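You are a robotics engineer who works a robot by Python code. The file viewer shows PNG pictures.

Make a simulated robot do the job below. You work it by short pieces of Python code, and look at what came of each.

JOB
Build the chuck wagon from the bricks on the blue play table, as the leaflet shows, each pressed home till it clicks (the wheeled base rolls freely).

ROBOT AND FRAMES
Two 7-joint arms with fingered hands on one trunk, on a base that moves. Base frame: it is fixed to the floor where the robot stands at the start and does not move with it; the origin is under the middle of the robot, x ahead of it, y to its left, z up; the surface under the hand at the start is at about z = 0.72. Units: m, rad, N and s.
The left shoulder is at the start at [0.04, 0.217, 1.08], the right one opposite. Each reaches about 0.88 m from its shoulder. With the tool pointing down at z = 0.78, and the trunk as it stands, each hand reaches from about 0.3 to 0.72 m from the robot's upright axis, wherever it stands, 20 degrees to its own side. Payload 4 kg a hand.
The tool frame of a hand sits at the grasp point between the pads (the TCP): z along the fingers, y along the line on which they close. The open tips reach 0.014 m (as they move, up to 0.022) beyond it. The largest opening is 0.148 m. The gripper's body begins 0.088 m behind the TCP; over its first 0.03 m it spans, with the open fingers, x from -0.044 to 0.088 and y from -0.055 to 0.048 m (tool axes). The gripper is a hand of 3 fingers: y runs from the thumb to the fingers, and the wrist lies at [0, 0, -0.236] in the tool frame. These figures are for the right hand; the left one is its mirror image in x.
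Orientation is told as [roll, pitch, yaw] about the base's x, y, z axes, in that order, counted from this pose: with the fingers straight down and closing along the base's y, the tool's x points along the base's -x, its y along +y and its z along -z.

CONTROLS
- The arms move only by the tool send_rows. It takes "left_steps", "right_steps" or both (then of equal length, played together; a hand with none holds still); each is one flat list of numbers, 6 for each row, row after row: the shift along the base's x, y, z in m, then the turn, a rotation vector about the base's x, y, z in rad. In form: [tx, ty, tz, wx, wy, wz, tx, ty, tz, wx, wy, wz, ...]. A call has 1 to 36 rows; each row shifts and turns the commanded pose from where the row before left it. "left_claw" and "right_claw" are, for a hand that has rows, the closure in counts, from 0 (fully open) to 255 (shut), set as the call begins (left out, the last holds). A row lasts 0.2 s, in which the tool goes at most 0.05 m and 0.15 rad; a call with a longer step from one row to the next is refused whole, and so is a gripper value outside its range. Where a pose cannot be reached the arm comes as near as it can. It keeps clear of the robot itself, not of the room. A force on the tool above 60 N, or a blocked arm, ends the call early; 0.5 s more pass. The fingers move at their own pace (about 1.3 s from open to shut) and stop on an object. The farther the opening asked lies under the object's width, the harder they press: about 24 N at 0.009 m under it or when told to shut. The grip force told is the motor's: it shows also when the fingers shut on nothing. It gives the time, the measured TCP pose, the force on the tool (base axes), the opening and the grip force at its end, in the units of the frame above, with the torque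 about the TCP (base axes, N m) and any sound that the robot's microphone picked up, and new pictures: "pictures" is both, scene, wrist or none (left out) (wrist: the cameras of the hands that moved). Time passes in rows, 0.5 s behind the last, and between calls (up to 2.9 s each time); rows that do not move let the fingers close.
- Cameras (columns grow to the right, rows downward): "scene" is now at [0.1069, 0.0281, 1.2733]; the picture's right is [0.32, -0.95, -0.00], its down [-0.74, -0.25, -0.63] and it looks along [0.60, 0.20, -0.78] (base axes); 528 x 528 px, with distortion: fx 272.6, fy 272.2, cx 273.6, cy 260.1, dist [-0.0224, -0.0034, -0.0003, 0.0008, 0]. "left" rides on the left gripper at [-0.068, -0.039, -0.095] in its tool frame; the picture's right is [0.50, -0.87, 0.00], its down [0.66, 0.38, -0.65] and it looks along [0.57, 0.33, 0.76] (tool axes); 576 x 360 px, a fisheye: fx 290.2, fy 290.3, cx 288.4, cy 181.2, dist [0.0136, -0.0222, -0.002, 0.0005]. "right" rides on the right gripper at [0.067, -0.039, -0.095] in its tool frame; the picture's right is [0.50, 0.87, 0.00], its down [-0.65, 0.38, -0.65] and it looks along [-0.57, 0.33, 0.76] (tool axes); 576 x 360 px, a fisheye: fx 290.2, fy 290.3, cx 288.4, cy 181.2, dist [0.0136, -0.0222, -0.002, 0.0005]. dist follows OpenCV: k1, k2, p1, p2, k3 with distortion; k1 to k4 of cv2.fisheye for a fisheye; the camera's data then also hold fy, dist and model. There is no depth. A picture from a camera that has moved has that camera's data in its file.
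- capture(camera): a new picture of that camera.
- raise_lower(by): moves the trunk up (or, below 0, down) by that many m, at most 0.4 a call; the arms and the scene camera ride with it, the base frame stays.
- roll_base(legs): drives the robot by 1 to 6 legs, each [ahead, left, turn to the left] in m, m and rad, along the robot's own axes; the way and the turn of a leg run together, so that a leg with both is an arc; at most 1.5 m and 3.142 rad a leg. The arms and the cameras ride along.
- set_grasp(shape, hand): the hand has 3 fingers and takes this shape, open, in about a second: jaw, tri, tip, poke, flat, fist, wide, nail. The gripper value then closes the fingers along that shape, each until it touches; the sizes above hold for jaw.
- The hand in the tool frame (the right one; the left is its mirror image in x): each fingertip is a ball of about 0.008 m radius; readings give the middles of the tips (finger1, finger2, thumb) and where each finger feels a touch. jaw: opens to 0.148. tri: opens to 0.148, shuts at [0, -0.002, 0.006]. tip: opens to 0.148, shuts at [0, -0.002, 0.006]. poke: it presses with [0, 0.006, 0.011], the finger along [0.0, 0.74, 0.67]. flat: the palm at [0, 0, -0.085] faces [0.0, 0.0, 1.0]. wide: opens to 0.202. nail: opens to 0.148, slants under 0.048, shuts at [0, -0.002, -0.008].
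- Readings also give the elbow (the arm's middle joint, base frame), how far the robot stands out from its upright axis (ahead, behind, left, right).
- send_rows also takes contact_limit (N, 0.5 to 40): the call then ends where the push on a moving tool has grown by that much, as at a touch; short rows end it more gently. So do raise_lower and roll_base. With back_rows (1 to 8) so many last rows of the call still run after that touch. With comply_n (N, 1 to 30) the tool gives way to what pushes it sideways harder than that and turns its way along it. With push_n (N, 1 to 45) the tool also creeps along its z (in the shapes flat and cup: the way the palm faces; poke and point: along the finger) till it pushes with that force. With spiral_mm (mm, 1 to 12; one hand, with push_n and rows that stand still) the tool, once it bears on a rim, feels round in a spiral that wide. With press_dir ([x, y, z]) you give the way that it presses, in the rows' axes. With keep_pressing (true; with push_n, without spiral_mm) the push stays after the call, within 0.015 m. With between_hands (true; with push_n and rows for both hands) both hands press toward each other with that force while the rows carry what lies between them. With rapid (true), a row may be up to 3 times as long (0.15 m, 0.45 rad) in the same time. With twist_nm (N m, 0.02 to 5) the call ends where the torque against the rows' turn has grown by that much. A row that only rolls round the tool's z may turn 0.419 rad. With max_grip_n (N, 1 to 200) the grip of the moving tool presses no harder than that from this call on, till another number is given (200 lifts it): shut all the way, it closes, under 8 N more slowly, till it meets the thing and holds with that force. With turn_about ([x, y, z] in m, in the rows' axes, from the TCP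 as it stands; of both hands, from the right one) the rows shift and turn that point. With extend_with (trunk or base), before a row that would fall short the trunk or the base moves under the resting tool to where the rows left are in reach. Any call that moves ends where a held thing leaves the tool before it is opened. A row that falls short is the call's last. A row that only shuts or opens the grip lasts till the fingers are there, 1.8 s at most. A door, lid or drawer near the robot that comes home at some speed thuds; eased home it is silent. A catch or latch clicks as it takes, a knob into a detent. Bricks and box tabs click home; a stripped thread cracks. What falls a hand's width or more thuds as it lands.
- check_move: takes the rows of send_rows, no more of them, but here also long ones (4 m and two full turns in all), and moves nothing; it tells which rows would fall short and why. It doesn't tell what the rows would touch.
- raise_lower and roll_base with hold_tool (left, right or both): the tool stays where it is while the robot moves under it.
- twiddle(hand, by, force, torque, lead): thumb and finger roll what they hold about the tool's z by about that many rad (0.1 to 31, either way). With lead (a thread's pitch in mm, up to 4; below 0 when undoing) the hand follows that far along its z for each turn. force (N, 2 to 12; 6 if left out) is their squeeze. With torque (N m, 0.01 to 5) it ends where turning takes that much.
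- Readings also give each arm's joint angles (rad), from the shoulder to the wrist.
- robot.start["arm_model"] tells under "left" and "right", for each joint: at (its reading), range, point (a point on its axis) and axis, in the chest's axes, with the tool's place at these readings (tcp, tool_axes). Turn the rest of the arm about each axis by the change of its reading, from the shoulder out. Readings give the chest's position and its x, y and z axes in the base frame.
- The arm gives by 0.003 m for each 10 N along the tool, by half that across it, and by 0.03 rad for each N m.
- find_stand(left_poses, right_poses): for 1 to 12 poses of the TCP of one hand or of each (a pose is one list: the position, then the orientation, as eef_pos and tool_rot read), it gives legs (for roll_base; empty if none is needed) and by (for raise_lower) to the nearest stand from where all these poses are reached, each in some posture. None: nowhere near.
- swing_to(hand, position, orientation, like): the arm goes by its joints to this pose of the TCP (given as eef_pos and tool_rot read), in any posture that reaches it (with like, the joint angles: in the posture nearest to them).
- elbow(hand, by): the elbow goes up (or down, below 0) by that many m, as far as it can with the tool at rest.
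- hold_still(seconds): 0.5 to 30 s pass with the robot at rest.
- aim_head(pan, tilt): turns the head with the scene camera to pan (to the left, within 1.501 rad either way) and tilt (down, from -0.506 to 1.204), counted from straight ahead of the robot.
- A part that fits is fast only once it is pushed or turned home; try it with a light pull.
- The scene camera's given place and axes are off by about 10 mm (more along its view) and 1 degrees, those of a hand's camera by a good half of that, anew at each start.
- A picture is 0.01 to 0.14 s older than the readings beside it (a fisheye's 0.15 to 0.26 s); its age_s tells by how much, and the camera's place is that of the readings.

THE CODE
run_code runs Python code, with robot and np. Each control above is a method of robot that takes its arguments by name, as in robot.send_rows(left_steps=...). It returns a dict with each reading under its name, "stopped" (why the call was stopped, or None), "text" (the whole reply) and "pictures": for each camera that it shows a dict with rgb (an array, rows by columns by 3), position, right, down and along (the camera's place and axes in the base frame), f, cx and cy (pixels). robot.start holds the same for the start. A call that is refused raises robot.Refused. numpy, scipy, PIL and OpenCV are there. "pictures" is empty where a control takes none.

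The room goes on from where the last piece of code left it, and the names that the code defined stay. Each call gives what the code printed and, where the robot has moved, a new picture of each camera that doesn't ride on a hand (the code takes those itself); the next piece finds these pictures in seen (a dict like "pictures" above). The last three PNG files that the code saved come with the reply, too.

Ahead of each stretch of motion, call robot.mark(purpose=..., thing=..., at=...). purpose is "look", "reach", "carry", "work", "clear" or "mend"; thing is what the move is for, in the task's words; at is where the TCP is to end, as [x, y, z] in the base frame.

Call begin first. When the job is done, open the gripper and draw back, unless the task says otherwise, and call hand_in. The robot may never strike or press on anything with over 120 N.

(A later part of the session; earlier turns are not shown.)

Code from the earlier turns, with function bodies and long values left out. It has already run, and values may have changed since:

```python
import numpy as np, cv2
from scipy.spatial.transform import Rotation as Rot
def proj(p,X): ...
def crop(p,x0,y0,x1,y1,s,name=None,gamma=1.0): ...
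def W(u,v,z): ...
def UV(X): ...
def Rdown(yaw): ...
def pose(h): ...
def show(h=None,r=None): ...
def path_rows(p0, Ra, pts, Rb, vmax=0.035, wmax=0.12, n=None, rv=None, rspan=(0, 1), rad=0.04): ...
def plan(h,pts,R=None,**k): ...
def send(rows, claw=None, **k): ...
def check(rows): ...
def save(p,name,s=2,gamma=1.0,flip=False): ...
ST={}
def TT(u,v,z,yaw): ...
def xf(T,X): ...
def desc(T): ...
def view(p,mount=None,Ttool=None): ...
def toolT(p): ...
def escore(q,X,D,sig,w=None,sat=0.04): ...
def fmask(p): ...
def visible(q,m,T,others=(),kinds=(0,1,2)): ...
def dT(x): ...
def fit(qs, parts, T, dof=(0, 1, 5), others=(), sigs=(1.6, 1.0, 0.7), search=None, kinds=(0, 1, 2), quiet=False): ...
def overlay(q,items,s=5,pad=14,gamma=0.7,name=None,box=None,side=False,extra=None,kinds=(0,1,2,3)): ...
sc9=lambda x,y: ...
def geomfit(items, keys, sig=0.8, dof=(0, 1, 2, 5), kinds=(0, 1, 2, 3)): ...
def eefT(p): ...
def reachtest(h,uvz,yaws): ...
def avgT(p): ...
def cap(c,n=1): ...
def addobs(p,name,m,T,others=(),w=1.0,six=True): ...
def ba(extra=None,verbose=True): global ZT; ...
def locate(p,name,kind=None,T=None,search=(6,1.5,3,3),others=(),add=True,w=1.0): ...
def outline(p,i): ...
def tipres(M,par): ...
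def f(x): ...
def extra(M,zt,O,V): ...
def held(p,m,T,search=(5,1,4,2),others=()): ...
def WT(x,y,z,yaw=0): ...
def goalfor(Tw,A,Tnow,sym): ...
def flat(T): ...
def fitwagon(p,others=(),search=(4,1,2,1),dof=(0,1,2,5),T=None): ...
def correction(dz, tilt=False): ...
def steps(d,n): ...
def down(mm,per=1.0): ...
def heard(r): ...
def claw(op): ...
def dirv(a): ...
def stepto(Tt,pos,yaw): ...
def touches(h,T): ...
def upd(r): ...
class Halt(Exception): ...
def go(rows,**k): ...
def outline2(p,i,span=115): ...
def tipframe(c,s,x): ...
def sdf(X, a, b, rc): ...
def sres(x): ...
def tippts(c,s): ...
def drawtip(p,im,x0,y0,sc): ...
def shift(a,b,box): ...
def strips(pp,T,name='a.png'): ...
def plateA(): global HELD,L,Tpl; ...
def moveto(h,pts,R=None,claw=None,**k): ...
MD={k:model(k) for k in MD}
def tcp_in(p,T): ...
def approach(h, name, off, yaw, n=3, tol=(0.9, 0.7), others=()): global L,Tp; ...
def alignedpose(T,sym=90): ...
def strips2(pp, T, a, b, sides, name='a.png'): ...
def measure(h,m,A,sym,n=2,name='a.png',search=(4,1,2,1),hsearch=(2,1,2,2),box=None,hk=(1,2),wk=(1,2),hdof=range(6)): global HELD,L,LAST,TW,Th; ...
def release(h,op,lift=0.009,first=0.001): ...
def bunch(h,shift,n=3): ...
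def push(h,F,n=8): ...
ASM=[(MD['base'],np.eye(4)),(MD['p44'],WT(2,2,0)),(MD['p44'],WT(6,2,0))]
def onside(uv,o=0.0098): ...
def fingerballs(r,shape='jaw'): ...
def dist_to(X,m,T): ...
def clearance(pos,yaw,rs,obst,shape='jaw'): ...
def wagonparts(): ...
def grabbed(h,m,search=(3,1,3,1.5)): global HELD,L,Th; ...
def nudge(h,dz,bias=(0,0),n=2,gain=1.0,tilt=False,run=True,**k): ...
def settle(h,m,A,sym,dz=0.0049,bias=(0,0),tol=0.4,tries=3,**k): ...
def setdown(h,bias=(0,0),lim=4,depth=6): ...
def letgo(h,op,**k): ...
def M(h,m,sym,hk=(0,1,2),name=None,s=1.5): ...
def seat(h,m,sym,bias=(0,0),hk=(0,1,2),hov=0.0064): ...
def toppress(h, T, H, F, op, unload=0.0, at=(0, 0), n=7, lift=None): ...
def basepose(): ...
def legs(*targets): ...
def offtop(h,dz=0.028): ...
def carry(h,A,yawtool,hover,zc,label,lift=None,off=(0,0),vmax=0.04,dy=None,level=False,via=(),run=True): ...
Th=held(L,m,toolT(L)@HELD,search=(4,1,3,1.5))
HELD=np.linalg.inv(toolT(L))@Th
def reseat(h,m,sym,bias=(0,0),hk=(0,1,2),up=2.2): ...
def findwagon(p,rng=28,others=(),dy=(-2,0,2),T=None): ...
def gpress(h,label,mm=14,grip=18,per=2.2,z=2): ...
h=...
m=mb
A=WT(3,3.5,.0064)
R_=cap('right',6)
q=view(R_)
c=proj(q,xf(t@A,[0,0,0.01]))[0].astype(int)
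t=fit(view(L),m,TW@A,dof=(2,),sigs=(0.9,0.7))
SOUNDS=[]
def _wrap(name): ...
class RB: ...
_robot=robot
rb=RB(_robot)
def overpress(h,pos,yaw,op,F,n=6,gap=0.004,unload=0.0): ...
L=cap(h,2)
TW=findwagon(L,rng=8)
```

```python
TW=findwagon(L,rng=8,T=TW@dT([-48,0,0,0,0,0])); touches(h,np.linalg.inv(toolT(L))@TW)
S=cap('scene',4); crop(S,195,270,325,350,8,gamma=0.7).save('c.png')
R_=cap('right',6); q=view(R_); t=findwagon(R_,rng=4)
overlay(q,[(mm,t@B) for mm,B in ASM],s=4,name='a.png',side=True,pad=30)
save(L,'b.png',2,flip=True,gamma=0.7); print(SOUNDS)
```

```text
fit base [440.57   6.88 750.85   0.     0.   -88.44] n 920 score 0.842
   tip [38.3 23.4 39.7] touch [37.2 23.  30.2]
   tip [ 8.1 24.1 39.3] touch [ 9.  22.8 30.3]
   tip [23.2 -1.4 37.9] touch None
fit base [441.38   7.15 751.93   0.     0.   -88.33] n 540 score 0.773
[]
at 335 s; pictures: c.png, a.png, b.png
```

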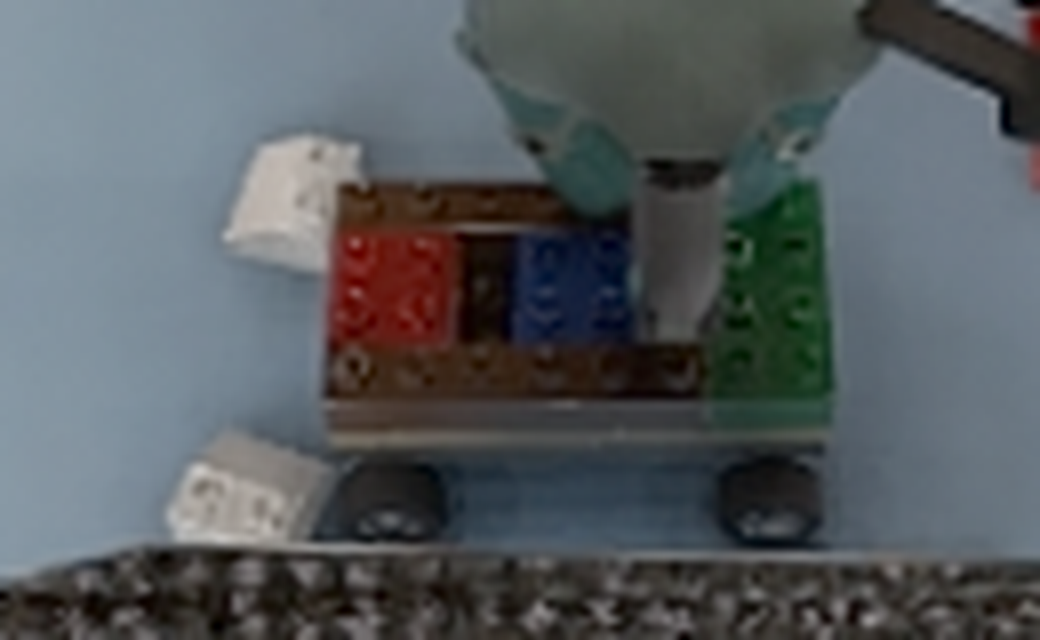

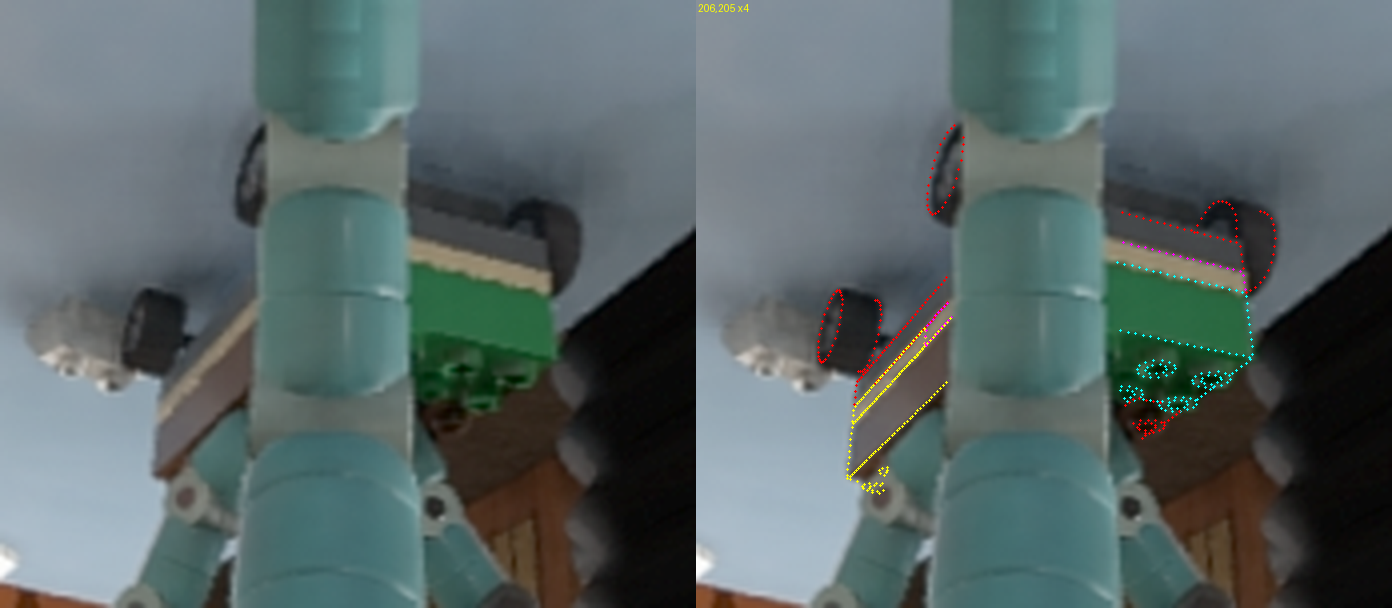

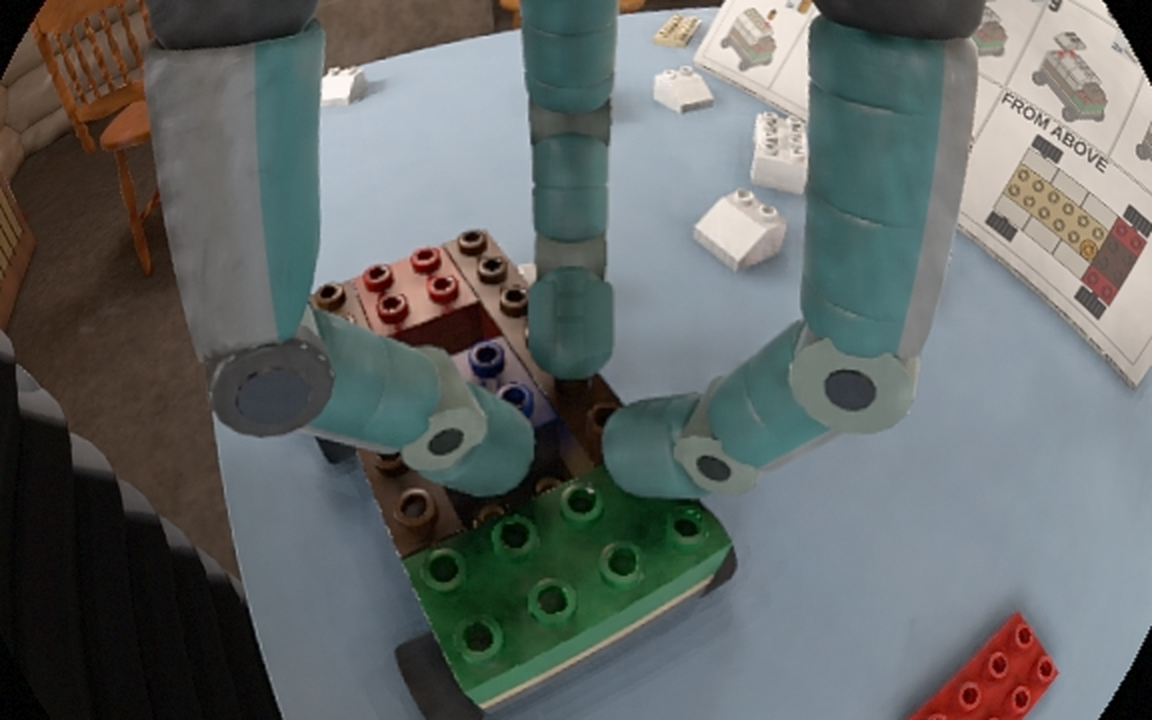

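```python
robot.mark(purpose='mend',thing='wagon',at=(pose(h)[0]+TW[:3,0]*0.044).tolist())
p0,R0_=pose(h); d=TW[:3,0]*0.044
rows=np.r_[down(-11,6),path_rows(p0,R0_,[p0+d],R0_,vmax=0.009),np.zeros((1,6))]
r=go({h:rows}); show(h,r)
r=send({h:down(-11,6)}); show(h,r)
L=cap(h,2); TW=findwagon(L,rng=12,T=TW@dT([44,0,0,0,0,0])); print(tcp_in(L,TW)); overlay(view(L),wagonparts(),s=3,name='a.png')
t=fit(view(L),m,TW@A,dof=(2,4),sigs=(0.9,0.7)); print(desc(TW@A))
```

```text
left uvz [ 0.4556 -0.0575  0.7981] rpy [ -0.52   0.17 -88.74] F [2.0, 0.1, 10.1] T [0.08, -0.13, 0.0] open 0.0217 grip 0.0 j [1.641, 0.103, -1.803, 1.878, -2.042, 1.597, -1.826]
    tips [[-0.017, 0.0103, 0.0063], [0.0177, 0.0103, 0.006], [0.0001, -0.0171, 0.0064]] {'left_touch': [[-0.0149, 0.0107, 0.0146], [0.0148, 0.0114, 0.0147], None]}
t 336.9 stopped None
left uvz [ 0.4555 -0.0561  0.8038] rpy [ -0.69   0.23 -88.68] F [0.3, -0.4, 0.0] T [0.0, -0.06, 0.0] open 0.0211 grip 0.0 j [1.655, 0.105, -1.792, 1.878, -2.023, 1.606, -1.834]
    tips [[-0.0169, 0.0086, 0.0064], [0.0172, 0.009, 0.0061], [0.0001, -0.0171, 0.0064]] {}
t 338.0 stopped None
fit base [441.29 -36.86 751.39   0.     0.   -88.45] n 960 score 0.843
[21.2324 14.2227 51.9995]
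fit b16 [464.85 -20.22 757.82   0.    -0.03 -88.45] n 230 score 0.644
[464.85 -20.22 757.79   0.     0.   -88.45]
at 338 s; pictures: scene, a.png
```

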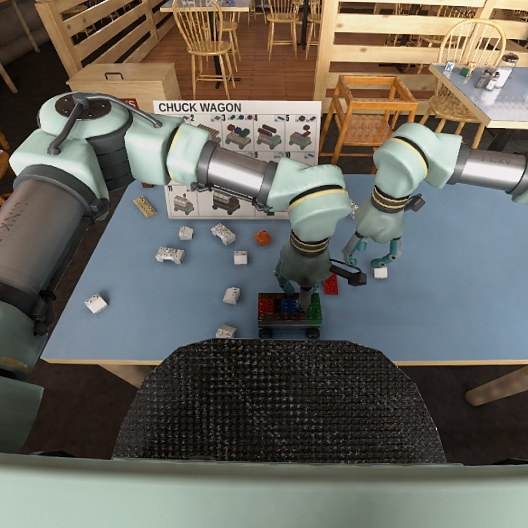

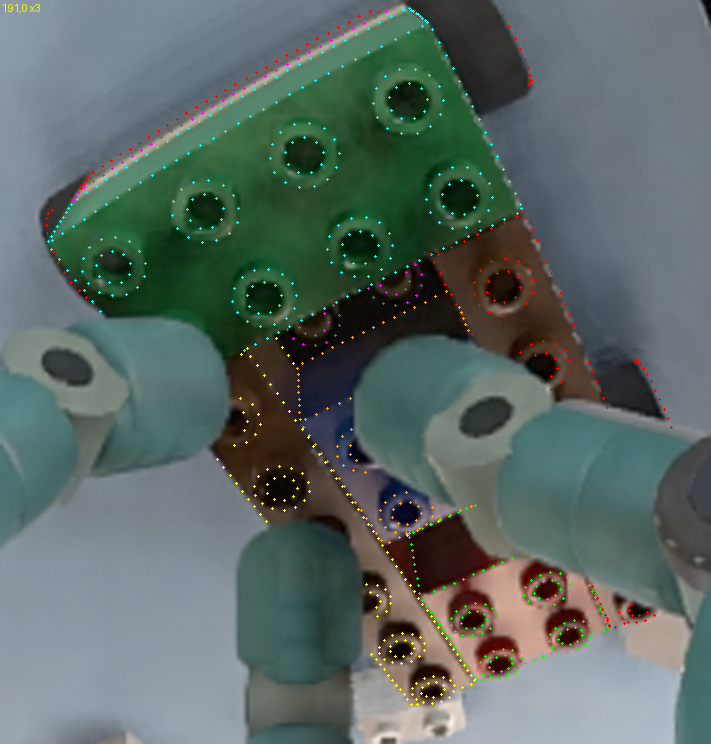

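```python
robot.mark(purpose='work',thing='brown 1x6 brick',at=xf(TW@WT(2.5,2.92,.045),[0,0,0]).tolist())
r=overpress(h,xf(TW@WT(2.5,2.92,.0064+.0232+.0153),[0,0,0]),desc(TW)[5],0.021,32,n=8,gap=0.0045)
L=cap(h,2); TW=findwagon(L,rng=8); touches(h,np.linalg.inv(toolT(L))@TW); overlay(view(L),wagonparts(),s=3,name='a.png')
```

```text
over at [ 0.455  -0.0119  0.8039] wanted [ 0.4554 -0.0125  0.8008]
left uvz [ 0.4572 -0.0148  0.7962] rpy [  0.97  -0.34 -88.23] F [-0.3, -0.3, 34.8] T [0.04, -0.22, 0.0] open 0.0216 grip 0.0 j [1.653, 0.225, -1.831, 1.995, -2.08, 1.566, -1.803]
    tips [[-0.0167, 0.0082, 0.0052], [0.0158, 0.008, 0.0052], [0.0001, -0.0171, 0.0064]] {'left_touch': [[-0.0148, 0.0053, 0.0141], [0.0154, 0.0067, 0.0144], None], 'heard': 'click'}
t 341.3 stopped None
HEARD click
fit base [441.85 -40.58 752.     0.     0.   -88.44] n 723 score 0.644
   tip [-8.1 24.8 39.1] touch [-10.   22.   30.1]
   tip [-40.6  24.4  38.9] touch [-40.2  23.3  29.7]
   tip [-24.8  -0.6  37.4] touch None
at 341 s; pictures: scene, a.png
```

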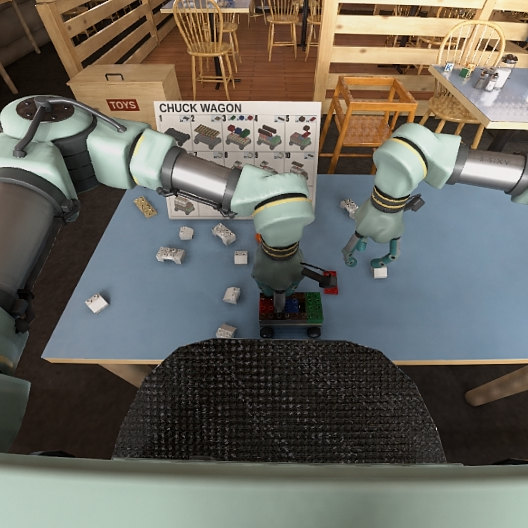

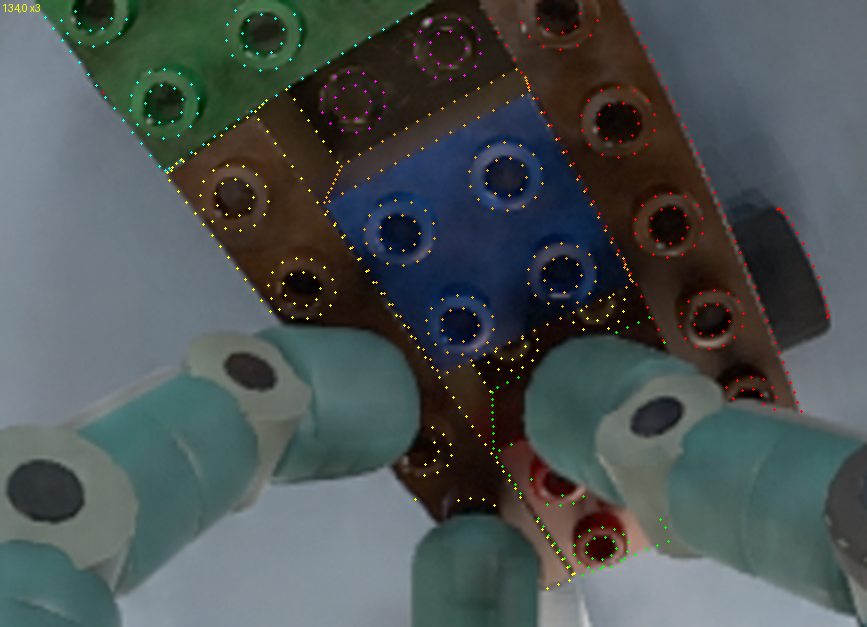

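```python
def upd(r):
    if 't' in r:
        for k in ('left_touch','right_touch','heard'): ST.pop(k,None)
    for k,v in r.items():
        if k not in('pictures',): ST[k]=v
    if r.get('heard'): SOUNDS.append((r.get('t'),r['heard'])); print('   ## heard',r['heard'])
    return r
t=fit(S,MD['b22'],TT(0.925,0.395,ZT,0),search=(15,2.5,45,7.5),sigs=(1.0,0.7)); overlay(S,[(MD['b22'],t)],s=9,name='a.png',side=True,pad=22)
t2=fit(S,MD['p26'],TT(0.805,0.365,ZT,35),search=(12,3,15,5),sigs=(1.0,0.7))
B22S=t; P26S=t2
p0,R0_=pose('left'); e=W(0.49,0.27,0.86)
rows=np.r_[down(-18,9),path_rows(p0,R0_,[p0+[0,0,0.055],e],Rdown(-20),vmax=0.04,rspan=(0.12,1))]
if check({'left':rows}):
    robot.mark(purpose='clear',thing='brown 1x6 brick',at=e.tolist())
    r=go({'left':rows}); show('left',r)
    h='right'; m=MD['p24']; L=cap(h,2); Tp=locate(L,'redpl',search=(4,1,2,1),add=False); TW=findwagon(L,rng=12)
    robot.mark(purpose='reach',thing='red 2x4 plate',at=xf(Tp,[0.012,0,0.003]).tolist())
    r=upd(robot.set_grasp(shape='nail',hand='right')); show(h,r)
```

```text
fit b22 [933.49 370.71 719.7    0.     0.    28.42] n 193 score 0.388
fit p26 [811.66 373.13 719.7    0.     0.    40.64] n 463 score 0.380
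{'left': 'every row is in reach'}
left uvz [0.488  0.2715 0.8636] rpy [ -0.92   0.46 -20.1 ] F [-1.3, 0.1, 0.1] T [0.0, 0.03, 0.02] open 0.0208 grip 0.1 j [1.822, 1.014, -1.829, 2.087, -2.009, 1.761, -1.417]
    tips [[-0.016, 0.009, 0.0069], [0.016, 0.01, 0.0061], [0.0001, -0.0171, 0.0064]] {}
t 345.8 stopped None
148 redpl [ 535.26 -141.    718.33    0.      0.     -3.4 ] 
fit base [441.27 -37.56 751.62   0.     0.   -88.82] n 793 score 0.693
right uvz [ 0.5463 -0.1981  0.8147] rpy [ 0.   -0.17 87.27] F [-0.5, 0.3, 1.1] T [0.01, 0.0, -0.01] open 0.141 grip 0.1 j [1.574, 0.707, -1.669, 1.881, -2.154, 1.777, 0.674]
    tips [[0.0694, 0.04, 0.0073], [-0.07, 0.0403, 0.0073], [0.0006, -0.0817, 0.0069]] {}
t 346.6 stopped None
at 347 s; pictures: scene, a.png
```

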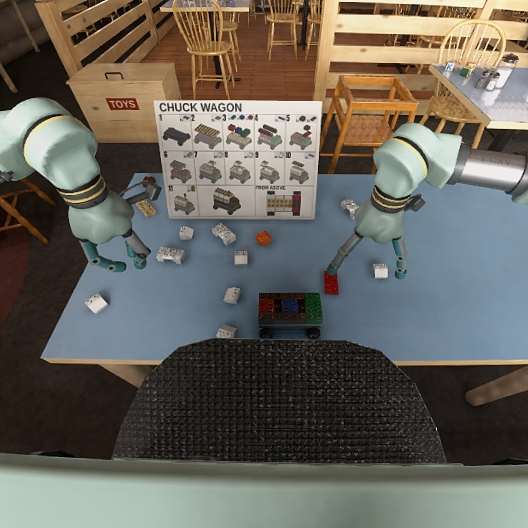

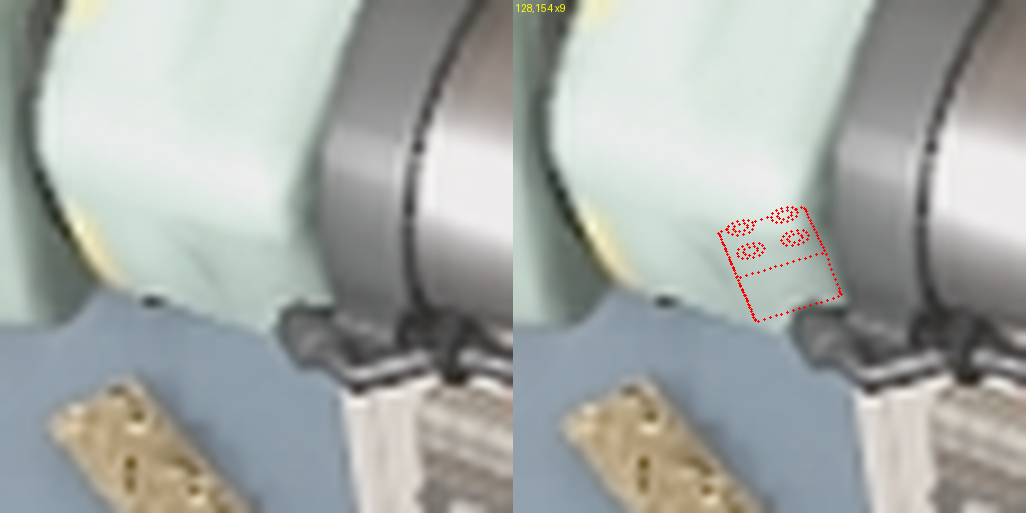

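```python
tgt=xf(flat(Tp),[0.0119,0,0.003]); tgt[2]=ZT+0.003
rows={h:plan(h,[tgt+[0,0,0.06],tgt+[0,0,0.022]],Rdown(86.7),vmax=0.025)}
r=go(rows,claw={h:claw(0.046)},max_grip_n=200); show(h,r)
L=cap(h,2); Tp=locate(L,'redpl',search=(3,1,2,1),add=False); print(tcp_in(L,Tp))
overlay(view(L),[(m,Tp)],s=None,name='a.png',side=True,pad=50)
```

```text
right uvz [ 0.5466 -0.1426  0.7446] rpy [ 0.06 -0.11 86.76] F [-0.7, 0.2, 0.2] T [-0.02, -0.01, 0.0] open 0.0475 grip 0.0 j [1.431, 0.553, -1.688, 1.801, -2.25, 1.691, 0.812]
    tips [[0.0271, 0.0149, -0.0073], [-0.0266, 0.0146, -0.0092], [0.0011, -0.0309, -0.0072]] {}
t 349.2 stopped None
149 redpl [ 534.86 -141.75  719.7     0.      0.     -2.91] 
[12.3044 -0.041  24.8918]
at 349 s; pictures: scene, a.png
```

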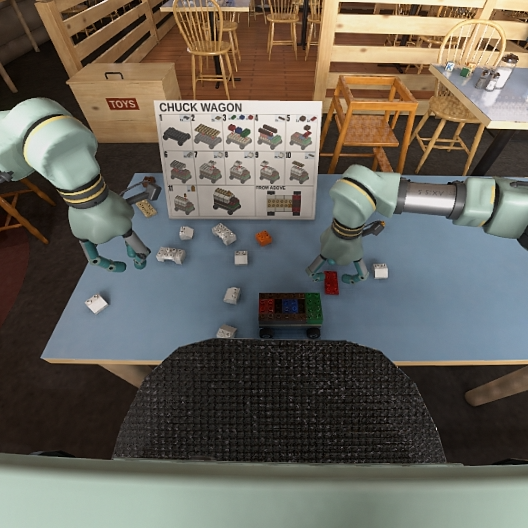

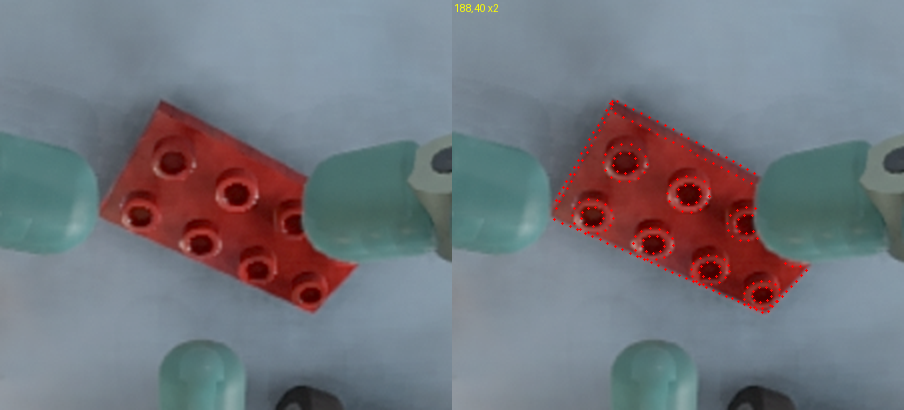

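```python
approach(h,'redpl',(11.9,0,2.4),87.1,n=3,tol=(1.3,0.9))
r=go({h:np.zeros((1,6))},claw={h:claw(0.024)},max_grip_n=5); show(h,r)
grabbed(h,m); overlay(view(L),[(m,Th)],s=None,name='a.png',side=True,pad=30)
```

```text
fit p24 [ 535.08 -141.23  718.65    0.      0.     -2.96] n 306 score 0.835
  err [-0.91 -1.71  1.65]
fit p24 [ 534.96 -140.93  718.89    0.      0.     -3.05] n 307 score 0.819
  err [ 0.08 -0.25 -1.5 ]
right uvz [ 0.5462 -0.1417  0.7196] rpy [ 0.06 -0.11 86.76] F [0.8, 0.1, 1.0] T [0.01, 0.0, 0.01] open 0.0476 grip 0.1 j [1.384, 0.545, -1.7, 1.777, -2.278, 1.653, 0.82]
    tips [[0.0271, 0.0149, -0.0073], [-0.0266, 0.0146, -0.0092], [0.0011, -0.0309, -0.0072]] {}
t 351.0 stopped None
right uvz [ 0.5471 -0.1421  0.7194] rpy [ 0.06 -0.11 86.76] F [-0.6, -0.4, 0.1] T [0.02, 0.0, 0.03] open 0.0346 grip 5.2 j [1.384, 0.545, -1.7, 1.777, -2.278, 1.653, 0.822]
    tips [[0.0228, 0.0114, -0.0087], [-0.0213, 0.0121, -0.0084], [-0.0003, -0.0249, -0.0093]] {'right_touch': [[0.0159, 0.0125, -0.0018], [-0.0156, 0.0129, -0.0025], [0.0001, -0.0192, -0.0066]]}
t 352.0 stopped None
fit p24 [ 533.92 -140.37  719.11   -0.1    -0.03   -3.83] n 273 score 0.889
held [-0.6009 13.3202  0.6005]
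   tip [  2.1 -23.4   9.2] touch [  1.  -16.5   2.3]
   tip [ 1.  20.7  9.1] touch [ 0.3 15.   3.2]
   tip [38.2  0.   9.8] touch [32.5 -0.4  7.2]
at 352 s; pictures: scene, a.png
```

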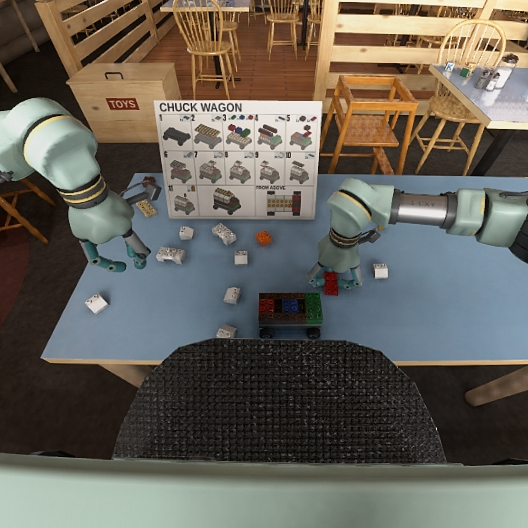

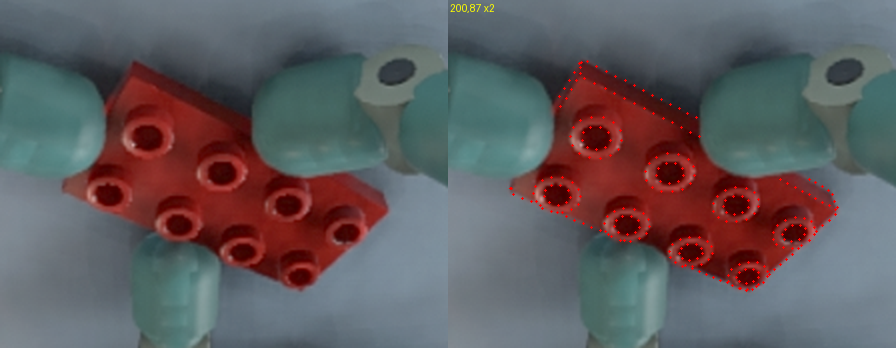

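```python
A=WT(7,2,.0256,90); SYM=180
robot.mark(purpose='carry',thing='red 2x4 plate',at=xf(TW@A,[0.012,0,0.001]).tolist())
r=go({h:np.array([[0,0,z*1e-3,0,0,0] for z in (1,2,4,6,7)])}); show(h,r)
Tp=toolT(cap(h,1))@HELD; grabbed(h,m); overlay(view(L),[(m,Th)],s=None,name='a.png',side=True,pad=30)
```

```text
right uvz [ 0.5468 -0.1404  0.7412] rpy [ 0.06 -0.11 86.76] F [0.1, -0.4, -0.5] T [-0.03, 0.02, 0.01] open 0.034 grip 4.6 j [1.422, 0.55, -1.689, 1.798, -2.255, 1.686, 0.815]
    tips [[0.0228, 0.0114, -0.0087], [-0.0213, 0.0121, -0.0084], [0.0006, -0.0235, -0.0074]] {'right_touch': [[0.0159, 0.0137, -0.0023], [-0.0163, 0.0132, -0.0017], [-0.0004, -0.0187, -0.0019]]}
t 353.7 stopped None
fit p24 [ 534.32 -139.02  740.42   -0.04    4.59   -3.68] n 279 score 0.856
held [-0.6796 13.6404  0.6941]
   tip [  1.6 -23.5   9.5] touch [ -0.2 -16.6   2.9]
   tip [ 0.7 20.6  9.2] touch [ 0.1 15.6  2.5]
   tip [36.4 -1.1 11. ] touch [32.  -0.1  5.2]
at 354 s; pictures: scene, a.png
```

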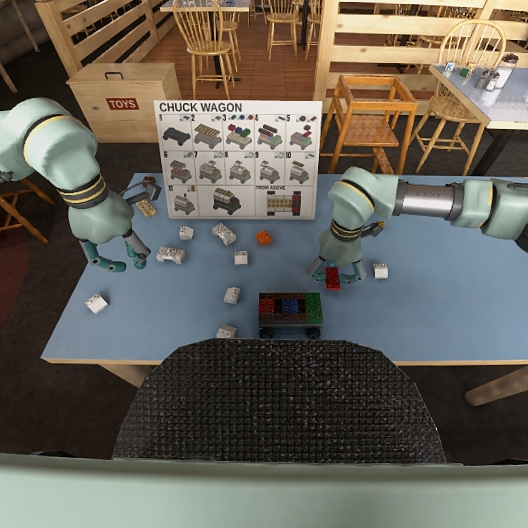

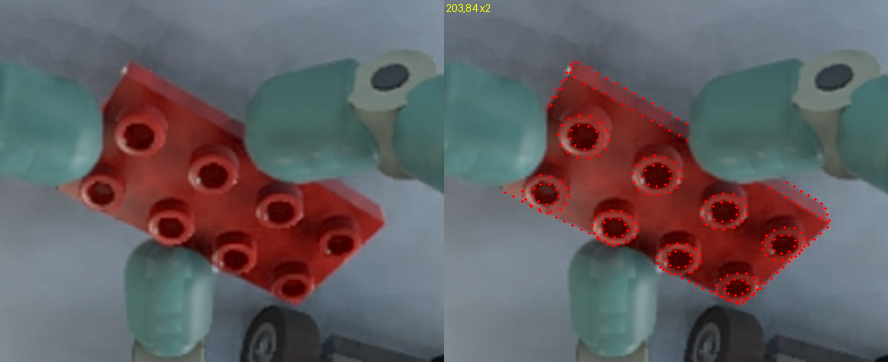

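```python
carry(h,A,90,0.010,0.797,'red 2x4 plate',level=True,vmax=0.025)
measure(h,m,A,180,search=(4,1,1,1),hsearch=(2,1,2,1),hk=(0,1,2)); touches(h,HELD)
```

```text
tool yaw 86.68061080402396 -> 91.55187589335719 8 rows; tilt [ 1.3 -4.4 -0. ]
{'right': 'every row is in reach'}
right uvz [ 0.455  -0.0835  0.7885] rpy [-4.47  0.29 91.51] F [-0.1, 1.0, -0.4] T [0.02, -0.01, 0.0] open 0.0344 grip 4.7 j [1.491, 0.456, -1.677, 2.185, -2.368, 1.833, 1.138]
    tips [[0.0228, 0.0114, -0.0087], [-0.0213, 0.0121, -0.0084], [0.0001, -0.0241, -0.009]] {'right_touch': [[0.0156, 0.0126, -0.0018], [-0.0159, 0.0134, -0.002], [-0.0004, -0.0189, -0.0016]]}
t 355.7 stopped None
fit p24 [441.94 -83.89 786.83  -0.67  -1.14   0.88] n 272 score 0.832
fit base [439.16 -35.42 750.35   0.     0.   -88.75] n 294 score 0.786
OFF mm [ 0.52  1.73 10.88] deg [ 1.14 -0.67 -0.37] | all edges [-0.16  1.08 10.44] | held [-0.55 13.35  0.51]
   tip [  1.7 -23.4   9.2] touch [  0.8 -16.2   2.3]
   tip [ 0.5 20.7  9.1] touch [-0.4 15.3  2.6]
   tip [36.8 -0.3 11.6] touch [32.1  0.2  4. ]
at 356 s; pictures: scene, a.png
```

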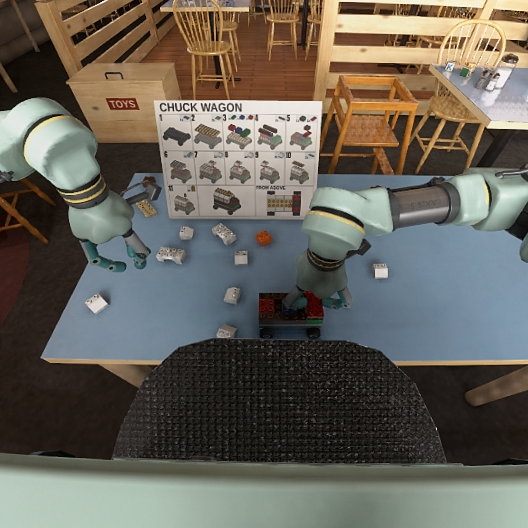

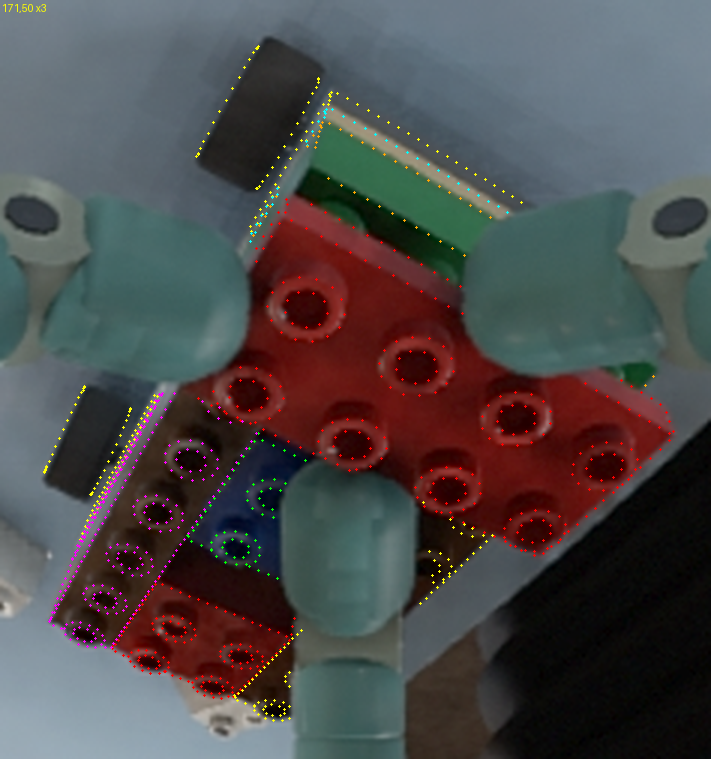

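```python
def M(h,m,sym,hk=(0,1,2),name=None,s=1.5,wk=(0,1,2)): return measure(h,m,A,sym,search=(s,0.75,0.5,0.5),hsearch=(1,1,0,1),name=name,hk=hk,wk=wk)
M(h,m,180)
nudge(h,0.0066,tilt=True); M(h,m,180,name='a.png')
```

```text
fit p24 [441.94 -83.9  786.82  -0.73  -1.12   0.91] n 271 score 0.852
fit base [439.79 -36.1  750.81   0.     0.   -88.51] n 845 score 0.766
OFF mm [-0.16  0.9  10.41] deg [ 1.11 -0.73 -0.59] | all edges [-0.16  1.06 10.42] | held [-0.53 13.35  0.52]
fit p24 [441.83 -85.58 784.12   0.28  -0.61   1.35] n 263 score 0.838
fit base [440.33 -37.61 751.78   0.     0.   -88.82] n 859 score 0.709
OFF mm [-0.01  0.51  6.74] deg [0.61 0.28 0.17] | all edges [0.09 0.63 6.83] | held [-0.35 13.2   0.36]
at 357 s; pictures: scene, a.png
```

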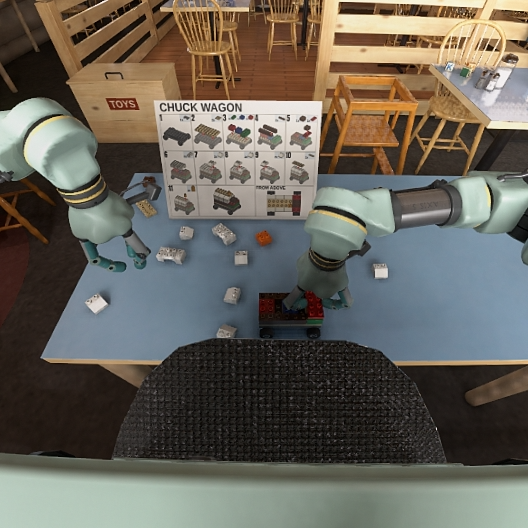

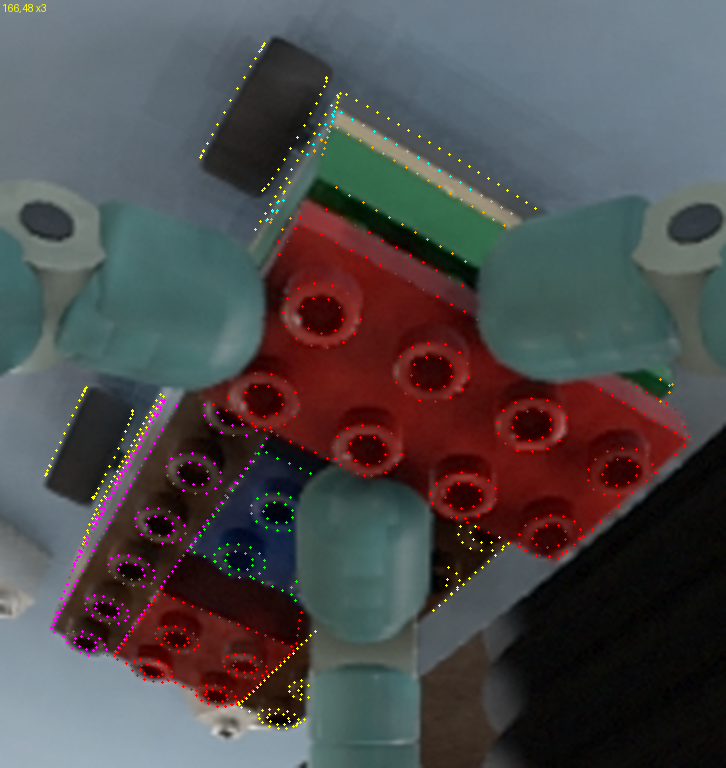

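```python
setdown(h,bias=(0.1,0),lim=3.0,depth=6.0); M(h,m,180,name='a.png'); touches(h,HELD)
```

```text
STOPPED stopped in row 7 (right hand): the force on the tool changed by as much as was asked; the commanded pose now lies on the row's line, as far along as the tool got
right uvz [ 0.4539 -0.0853  0.7831] rpy [-3.55 -0.74 92.2 ] F [-0.5, 0.2, 0.1] T [-0.02, 0.01, -0.02] open 0.0343 grip 5.4 j [1.471, 0.473, -1.672, 2.182, -2.36, 1.808, 1.117]
    tips [[0.0223, 0.0111, -0.0076], [-0.0216, 0.0114, -0.0072], [0.0001, -0.0241, -0.009]] {'right_touch': [[0.0166, 0.0132, -0.0023], [-0.0168, 0.0132, -0.0022], [0.0011, -0.0186, -0.0027]]}
t 358.7 stopped stopped in row 7 (right hand): the force on the tool changed by as much as was asked; the commanded pose now lies on the row's line, as far along as the tool got
fit p24 [441.34 -85.71 781.63   0.01  -0.75   1.47] n 263 score 0.886
fit base [441.11 -37.13 751.49   0.     0.   -88.72] n 868 score 0.721
OFF mm [ 0.57 -0.85  4.54] deg [0.75 0.01 0.19] | all edges [ 0.65 -0.77  4.62] | held [-0.43 13.35  0.29]
   tip [  2.1 -22.8   7.7] touch [  0.2 -17.1   2.4]
   tip [ 1.3 21.1  7.8] touch [-0.2 16.3  2.7]
   tip [37.  -0.2 11.1] touch [31.8 -1.2  4.5]
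at 359 s; pictures: scene, a.png
```

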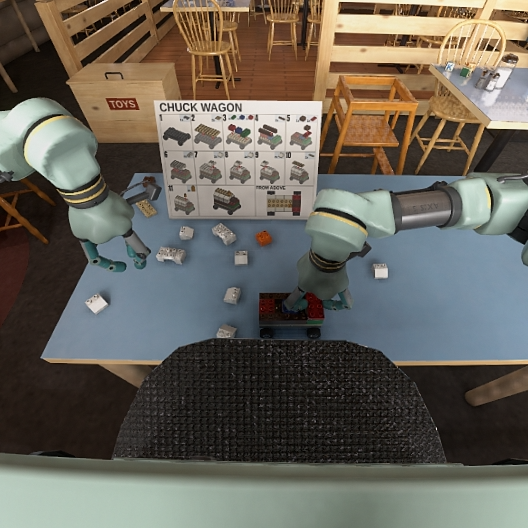

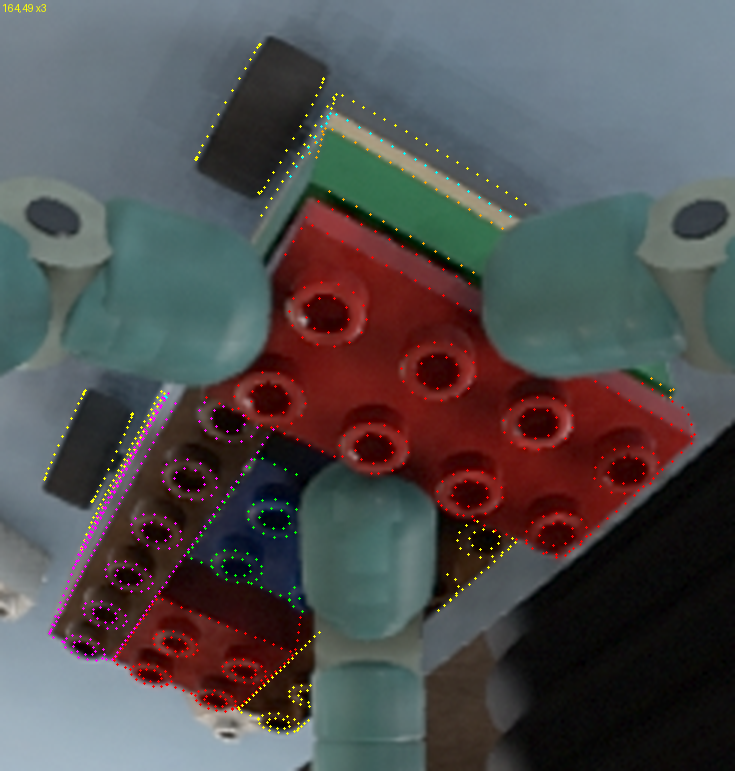

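```python
def reset_down(h,bias=(0,0),up=0.9,depth=4.5,lim=4,gain=0.85):
    c=correction(0.0); c[2]=up*1e-3; c[:2]*=gain; c[:3]+=TW[:3,:3]@np.array([bias[0],bias[1],0])*1e-3
    r=send({h:np.r_[[c],down(depth+up,0.75)]},contact_limit=lim); show(h,r); return r
reset_down(h); M(h,m,180,name='a.png')
```

```text
STOPPED stopped in row 9 (right hand): the force on the tool changed by as much as was asked; the commanded pose now lies on the row's line, as far along as the tool got
right uvz [ 0.4553 -0.0852  0.782 ] rpy [-3.44 -0.74 92.08] F [1.0, 0.3, 0.8] T [0.02, 0.0, -0.02] open 0.0347 grip 5.0 j [1.47, 0.471, -1.674, 2.176, -2.361, 1.806, 1.115]
    tips [[0.0224, 0.0119, -0.0085], [-0.022, 0.0116, -0.0076], [0.0001, -0.0241, -0.009]] {'right_touch': [[0.0152, 0.0127, -0.0034], [-0.0161, 0.0132, -0.0018], [-0.002, -0.0191, -0.003]]}
t 361.1 stopped stopped in row 9 (right hand): the force on the tool changed by as much as was asked; the commanded pose now lies on the row's line, as far along as the tool got
fit p24 [442.03 -85.91 780.77  -0.69   0.22   1.01] n 260 score 0.823
fit base [440.82 -37.37 751.1    0.     0.   -88.88] n 859 score 0.731
OFF mm [0.55 0.26 4.08] deg [-0.22 -0.69 -0.1 ] | all edges [0.57 0.3  4.11] | held [-0.4  13.69 -0.45]
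at 361 s; pictures: scene, a.png
```

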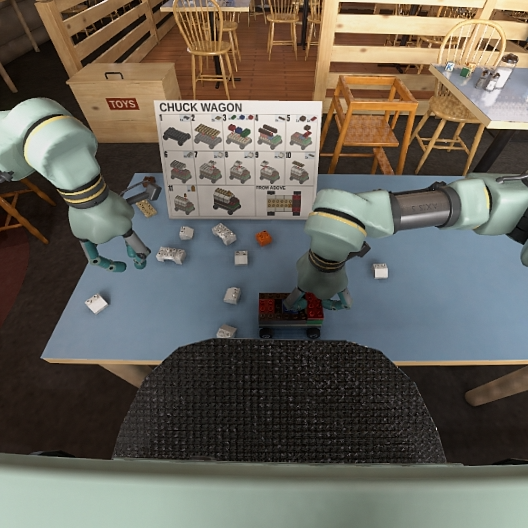

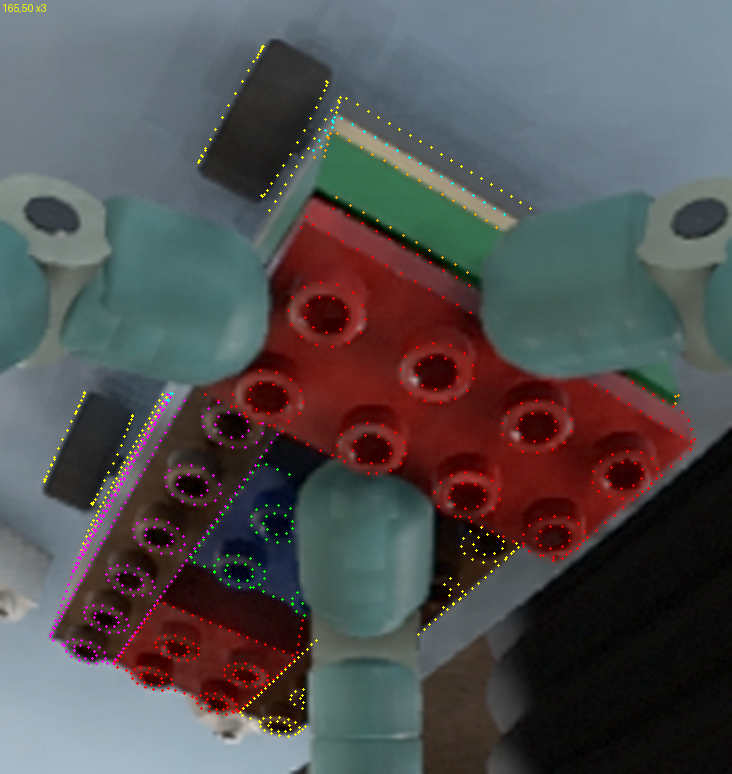

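```python
c=correction(0.0); c[2]=0; c[3:]=0; c[:3]+=TW[:3,:3]@np.array([-0.35,0,0])*1e-3
r=send({h:np.r_[[[0,0,0.0016,0,0,0]],[c],down(5.2,0.87)]}); show(h,r); M(h,m,180,name='a.png'); touches(h,HELD)
```

```text
right uvz [ 0.4556 -0.0852  0.7804] rpy [-3.61 -0.8  92.14] F [1.1, -0.2, 6.5] T [0.03, -0.02, 0.01] open 0.0349 grip 4.9 j [1.466, 0.471, -1.674, 2.173, -2.365, 1.803, 1.117]
    tips [[0.0224, 0.0119, -0.0085], [-0.0217, 0.0118, -0.0088], [-0.0002, -0.0241, -0.0103]] {'right_touch': [[0.0158, 0.0123, -0.0083], [-0.0155, 0.0124, -0.0029], [0.0003, -0.018, -0.0043]]}
t 362.9 stopped None
fit p24 [441.4  -85.07 780.19  -0.18  -0.09   0.72] n 260 score 0.832
fit base [440.45 -36.7  750.76   0.     0.   -89.03] n 872 score 0.713
OFF mm [0.37 0.13 3.83] deg [ 0.09 -0.18 -0.25] | all edges [0.46 0.24 3.94] | held [-0.32 14.17 -0.74]
   tip [  2.4 -22.8   7.5] touch [  1.8 -16.2   7.4]
   tip [ 1.3 21.3  8.6] touch [ 1.3 15.2  2.5]
   tip [37.6  0.6 11.9] touch [31.9  0.1  5.5]
at 363 s; pictures: scene, a.png
```

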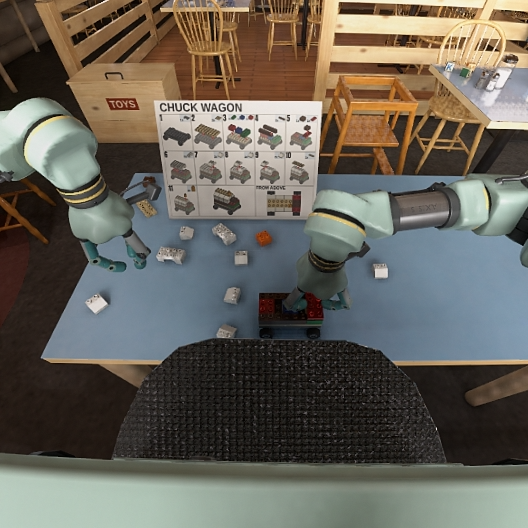

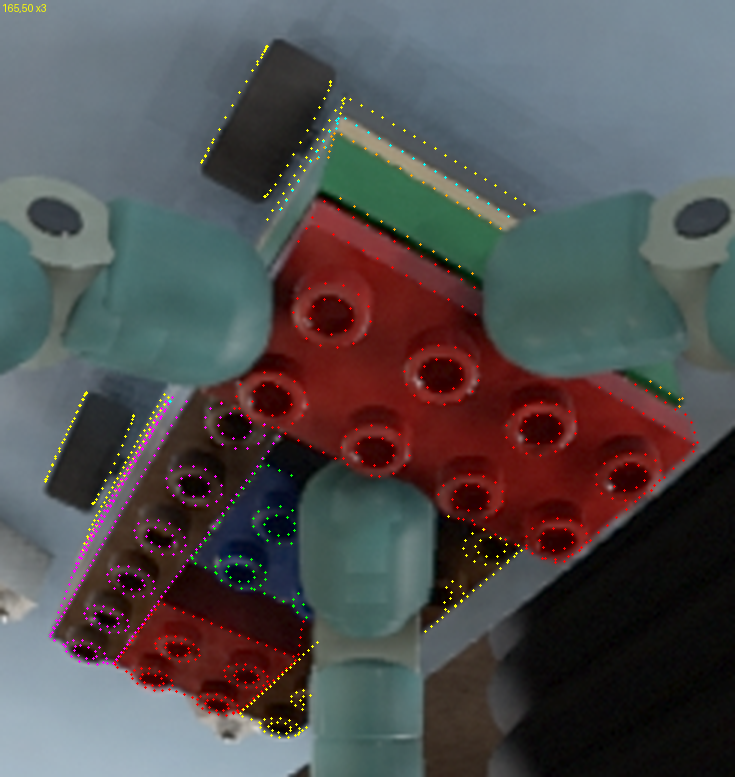

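```python
r=gpress(h,'red 2x4 plate',mm=9,grip=12,per=1.8,z=2); M(h,m,180,name='a.png',s=3); touches(h,HELD)
```

```text
right uvz [ 0.4564 -0.0842  0.7761] rpy [-3.9  -0.97 92.14] F [2.8, 0.0, 15.6] T [0.02, 0.06, -0.01] open 0.0344 grip 11.8 j [1.457, 0.471, -1.681, 2.169, -2.377, 1.794, 1.117]
    tips [[0.0209, 0.011, -0.0105], [-0.0215, 0.01, -0.0101], [-0.0007, -0.0236, -0.0112]] {'right_touch': [[0.0158, 0.011, -0.0089], [-0.0168, 0.0107, -0.0086], [-0.0022, -0.0173, -0.0059]]}
t 364.4 stopped None
HEARD None
fit p24 [442.53 -85.5  778.97  -0.72  -1.73   0.05] n 257 score 0.450
fit base [440.16 -36.4  751.15   0.     0.   -88.96] n 869 score 0.728
OFF mm [1.14 1.48 2.22] deg [ 1.73 -0.73 -1.  ] | all edges [1.27 1.61 2.34] | held [ 0.62 14.14 -4.45]
   tip [  3.7 -20.3   5.6] touch [  3.5 -15.2   4.1]
   tip [ 3.1 22.1  6.5] touch [ 2.6 17.4  4.8]
   tip [37.4  2.5  8.2] touch [31.2  3.9  2.7]
at 364 s; pictures: scene, a.png
```

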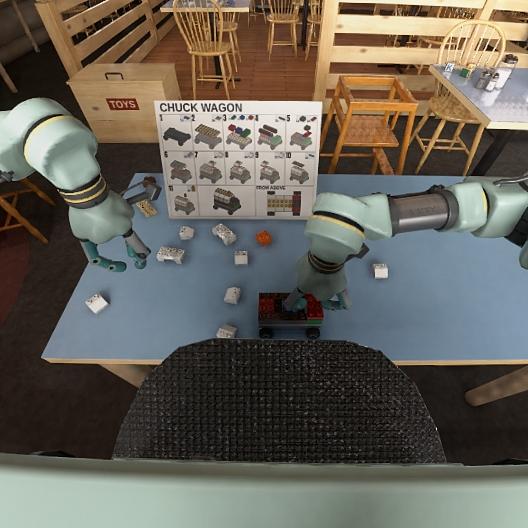

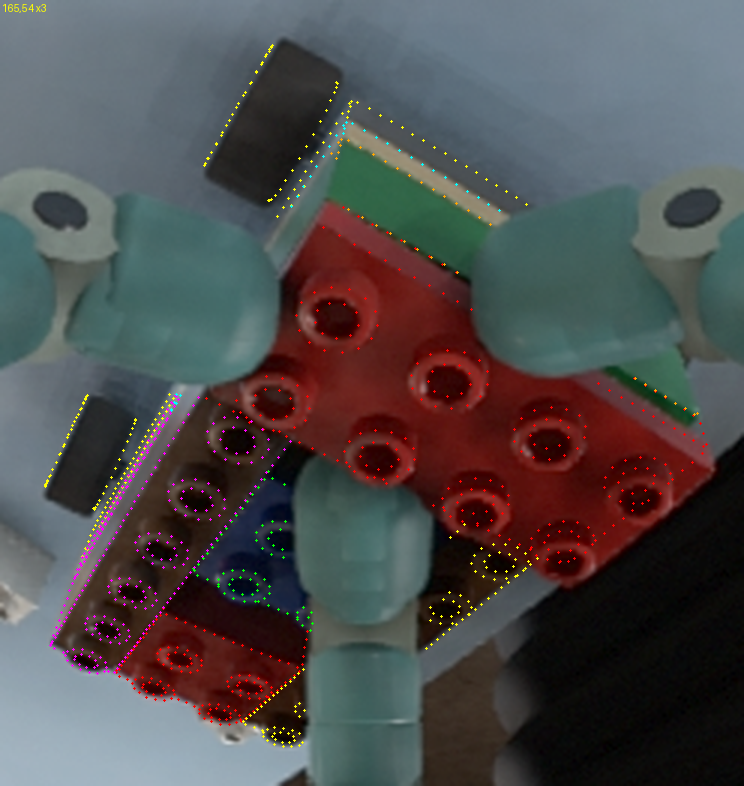

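```python
def refit6(p,m,T,others=(),tilts=(-6,-3,0,3,6),zs=(0,2,4),ax=4):
    q=view(p); best=None
    for a in tilts:
        for z in zs:
            x=np.zeros(6); x[2]=z; x[ax]=a; t=T@dT(x); ok=visible(q,m,t,others); s=escore(q,xf(t,m['X'][ok]),m['D'][ok]@t[:3,:3].T,1.3)/ok.sum()
            if best is None or s>best[0]: best=(s,t)
    return fit(q,m,best[1],dof=range(6),sigs=(1.3,0.9,0.7),others=others)
Th=refit6(L,m,LAST['Tg']); E=np.linalg.inv(LAST['Tg'])@Th; print(E[:3,3]*1000,np.degrees(Rot.from_matrix(E[:3,:3]).as_rotvec())); HELD=np.linalg.inv(toolT(L))@Th; touches(h,HELD)
overlay(view(L),[(m,Th)],s=4,name='a.png',side=True,pad=30)
```

```text
fit p24 [440.96 -84.69 779.82  -0.21   5.07   1.12] n 257 score 0.864
[-0.0814 -0.3014  3.0748] [-0.2133  5.0655  0.089 ]
   tip [  4.2 -21.2   5.4] touch [  4.4 -16.    3.9]
   tip [ 4.4 21.2  5.9] touch [ 4.  16.6  4.2]
   tip [37.8  1.  11.9] touch [32.4  2.5  5.7]
at 364 s; pictures: a.png
```

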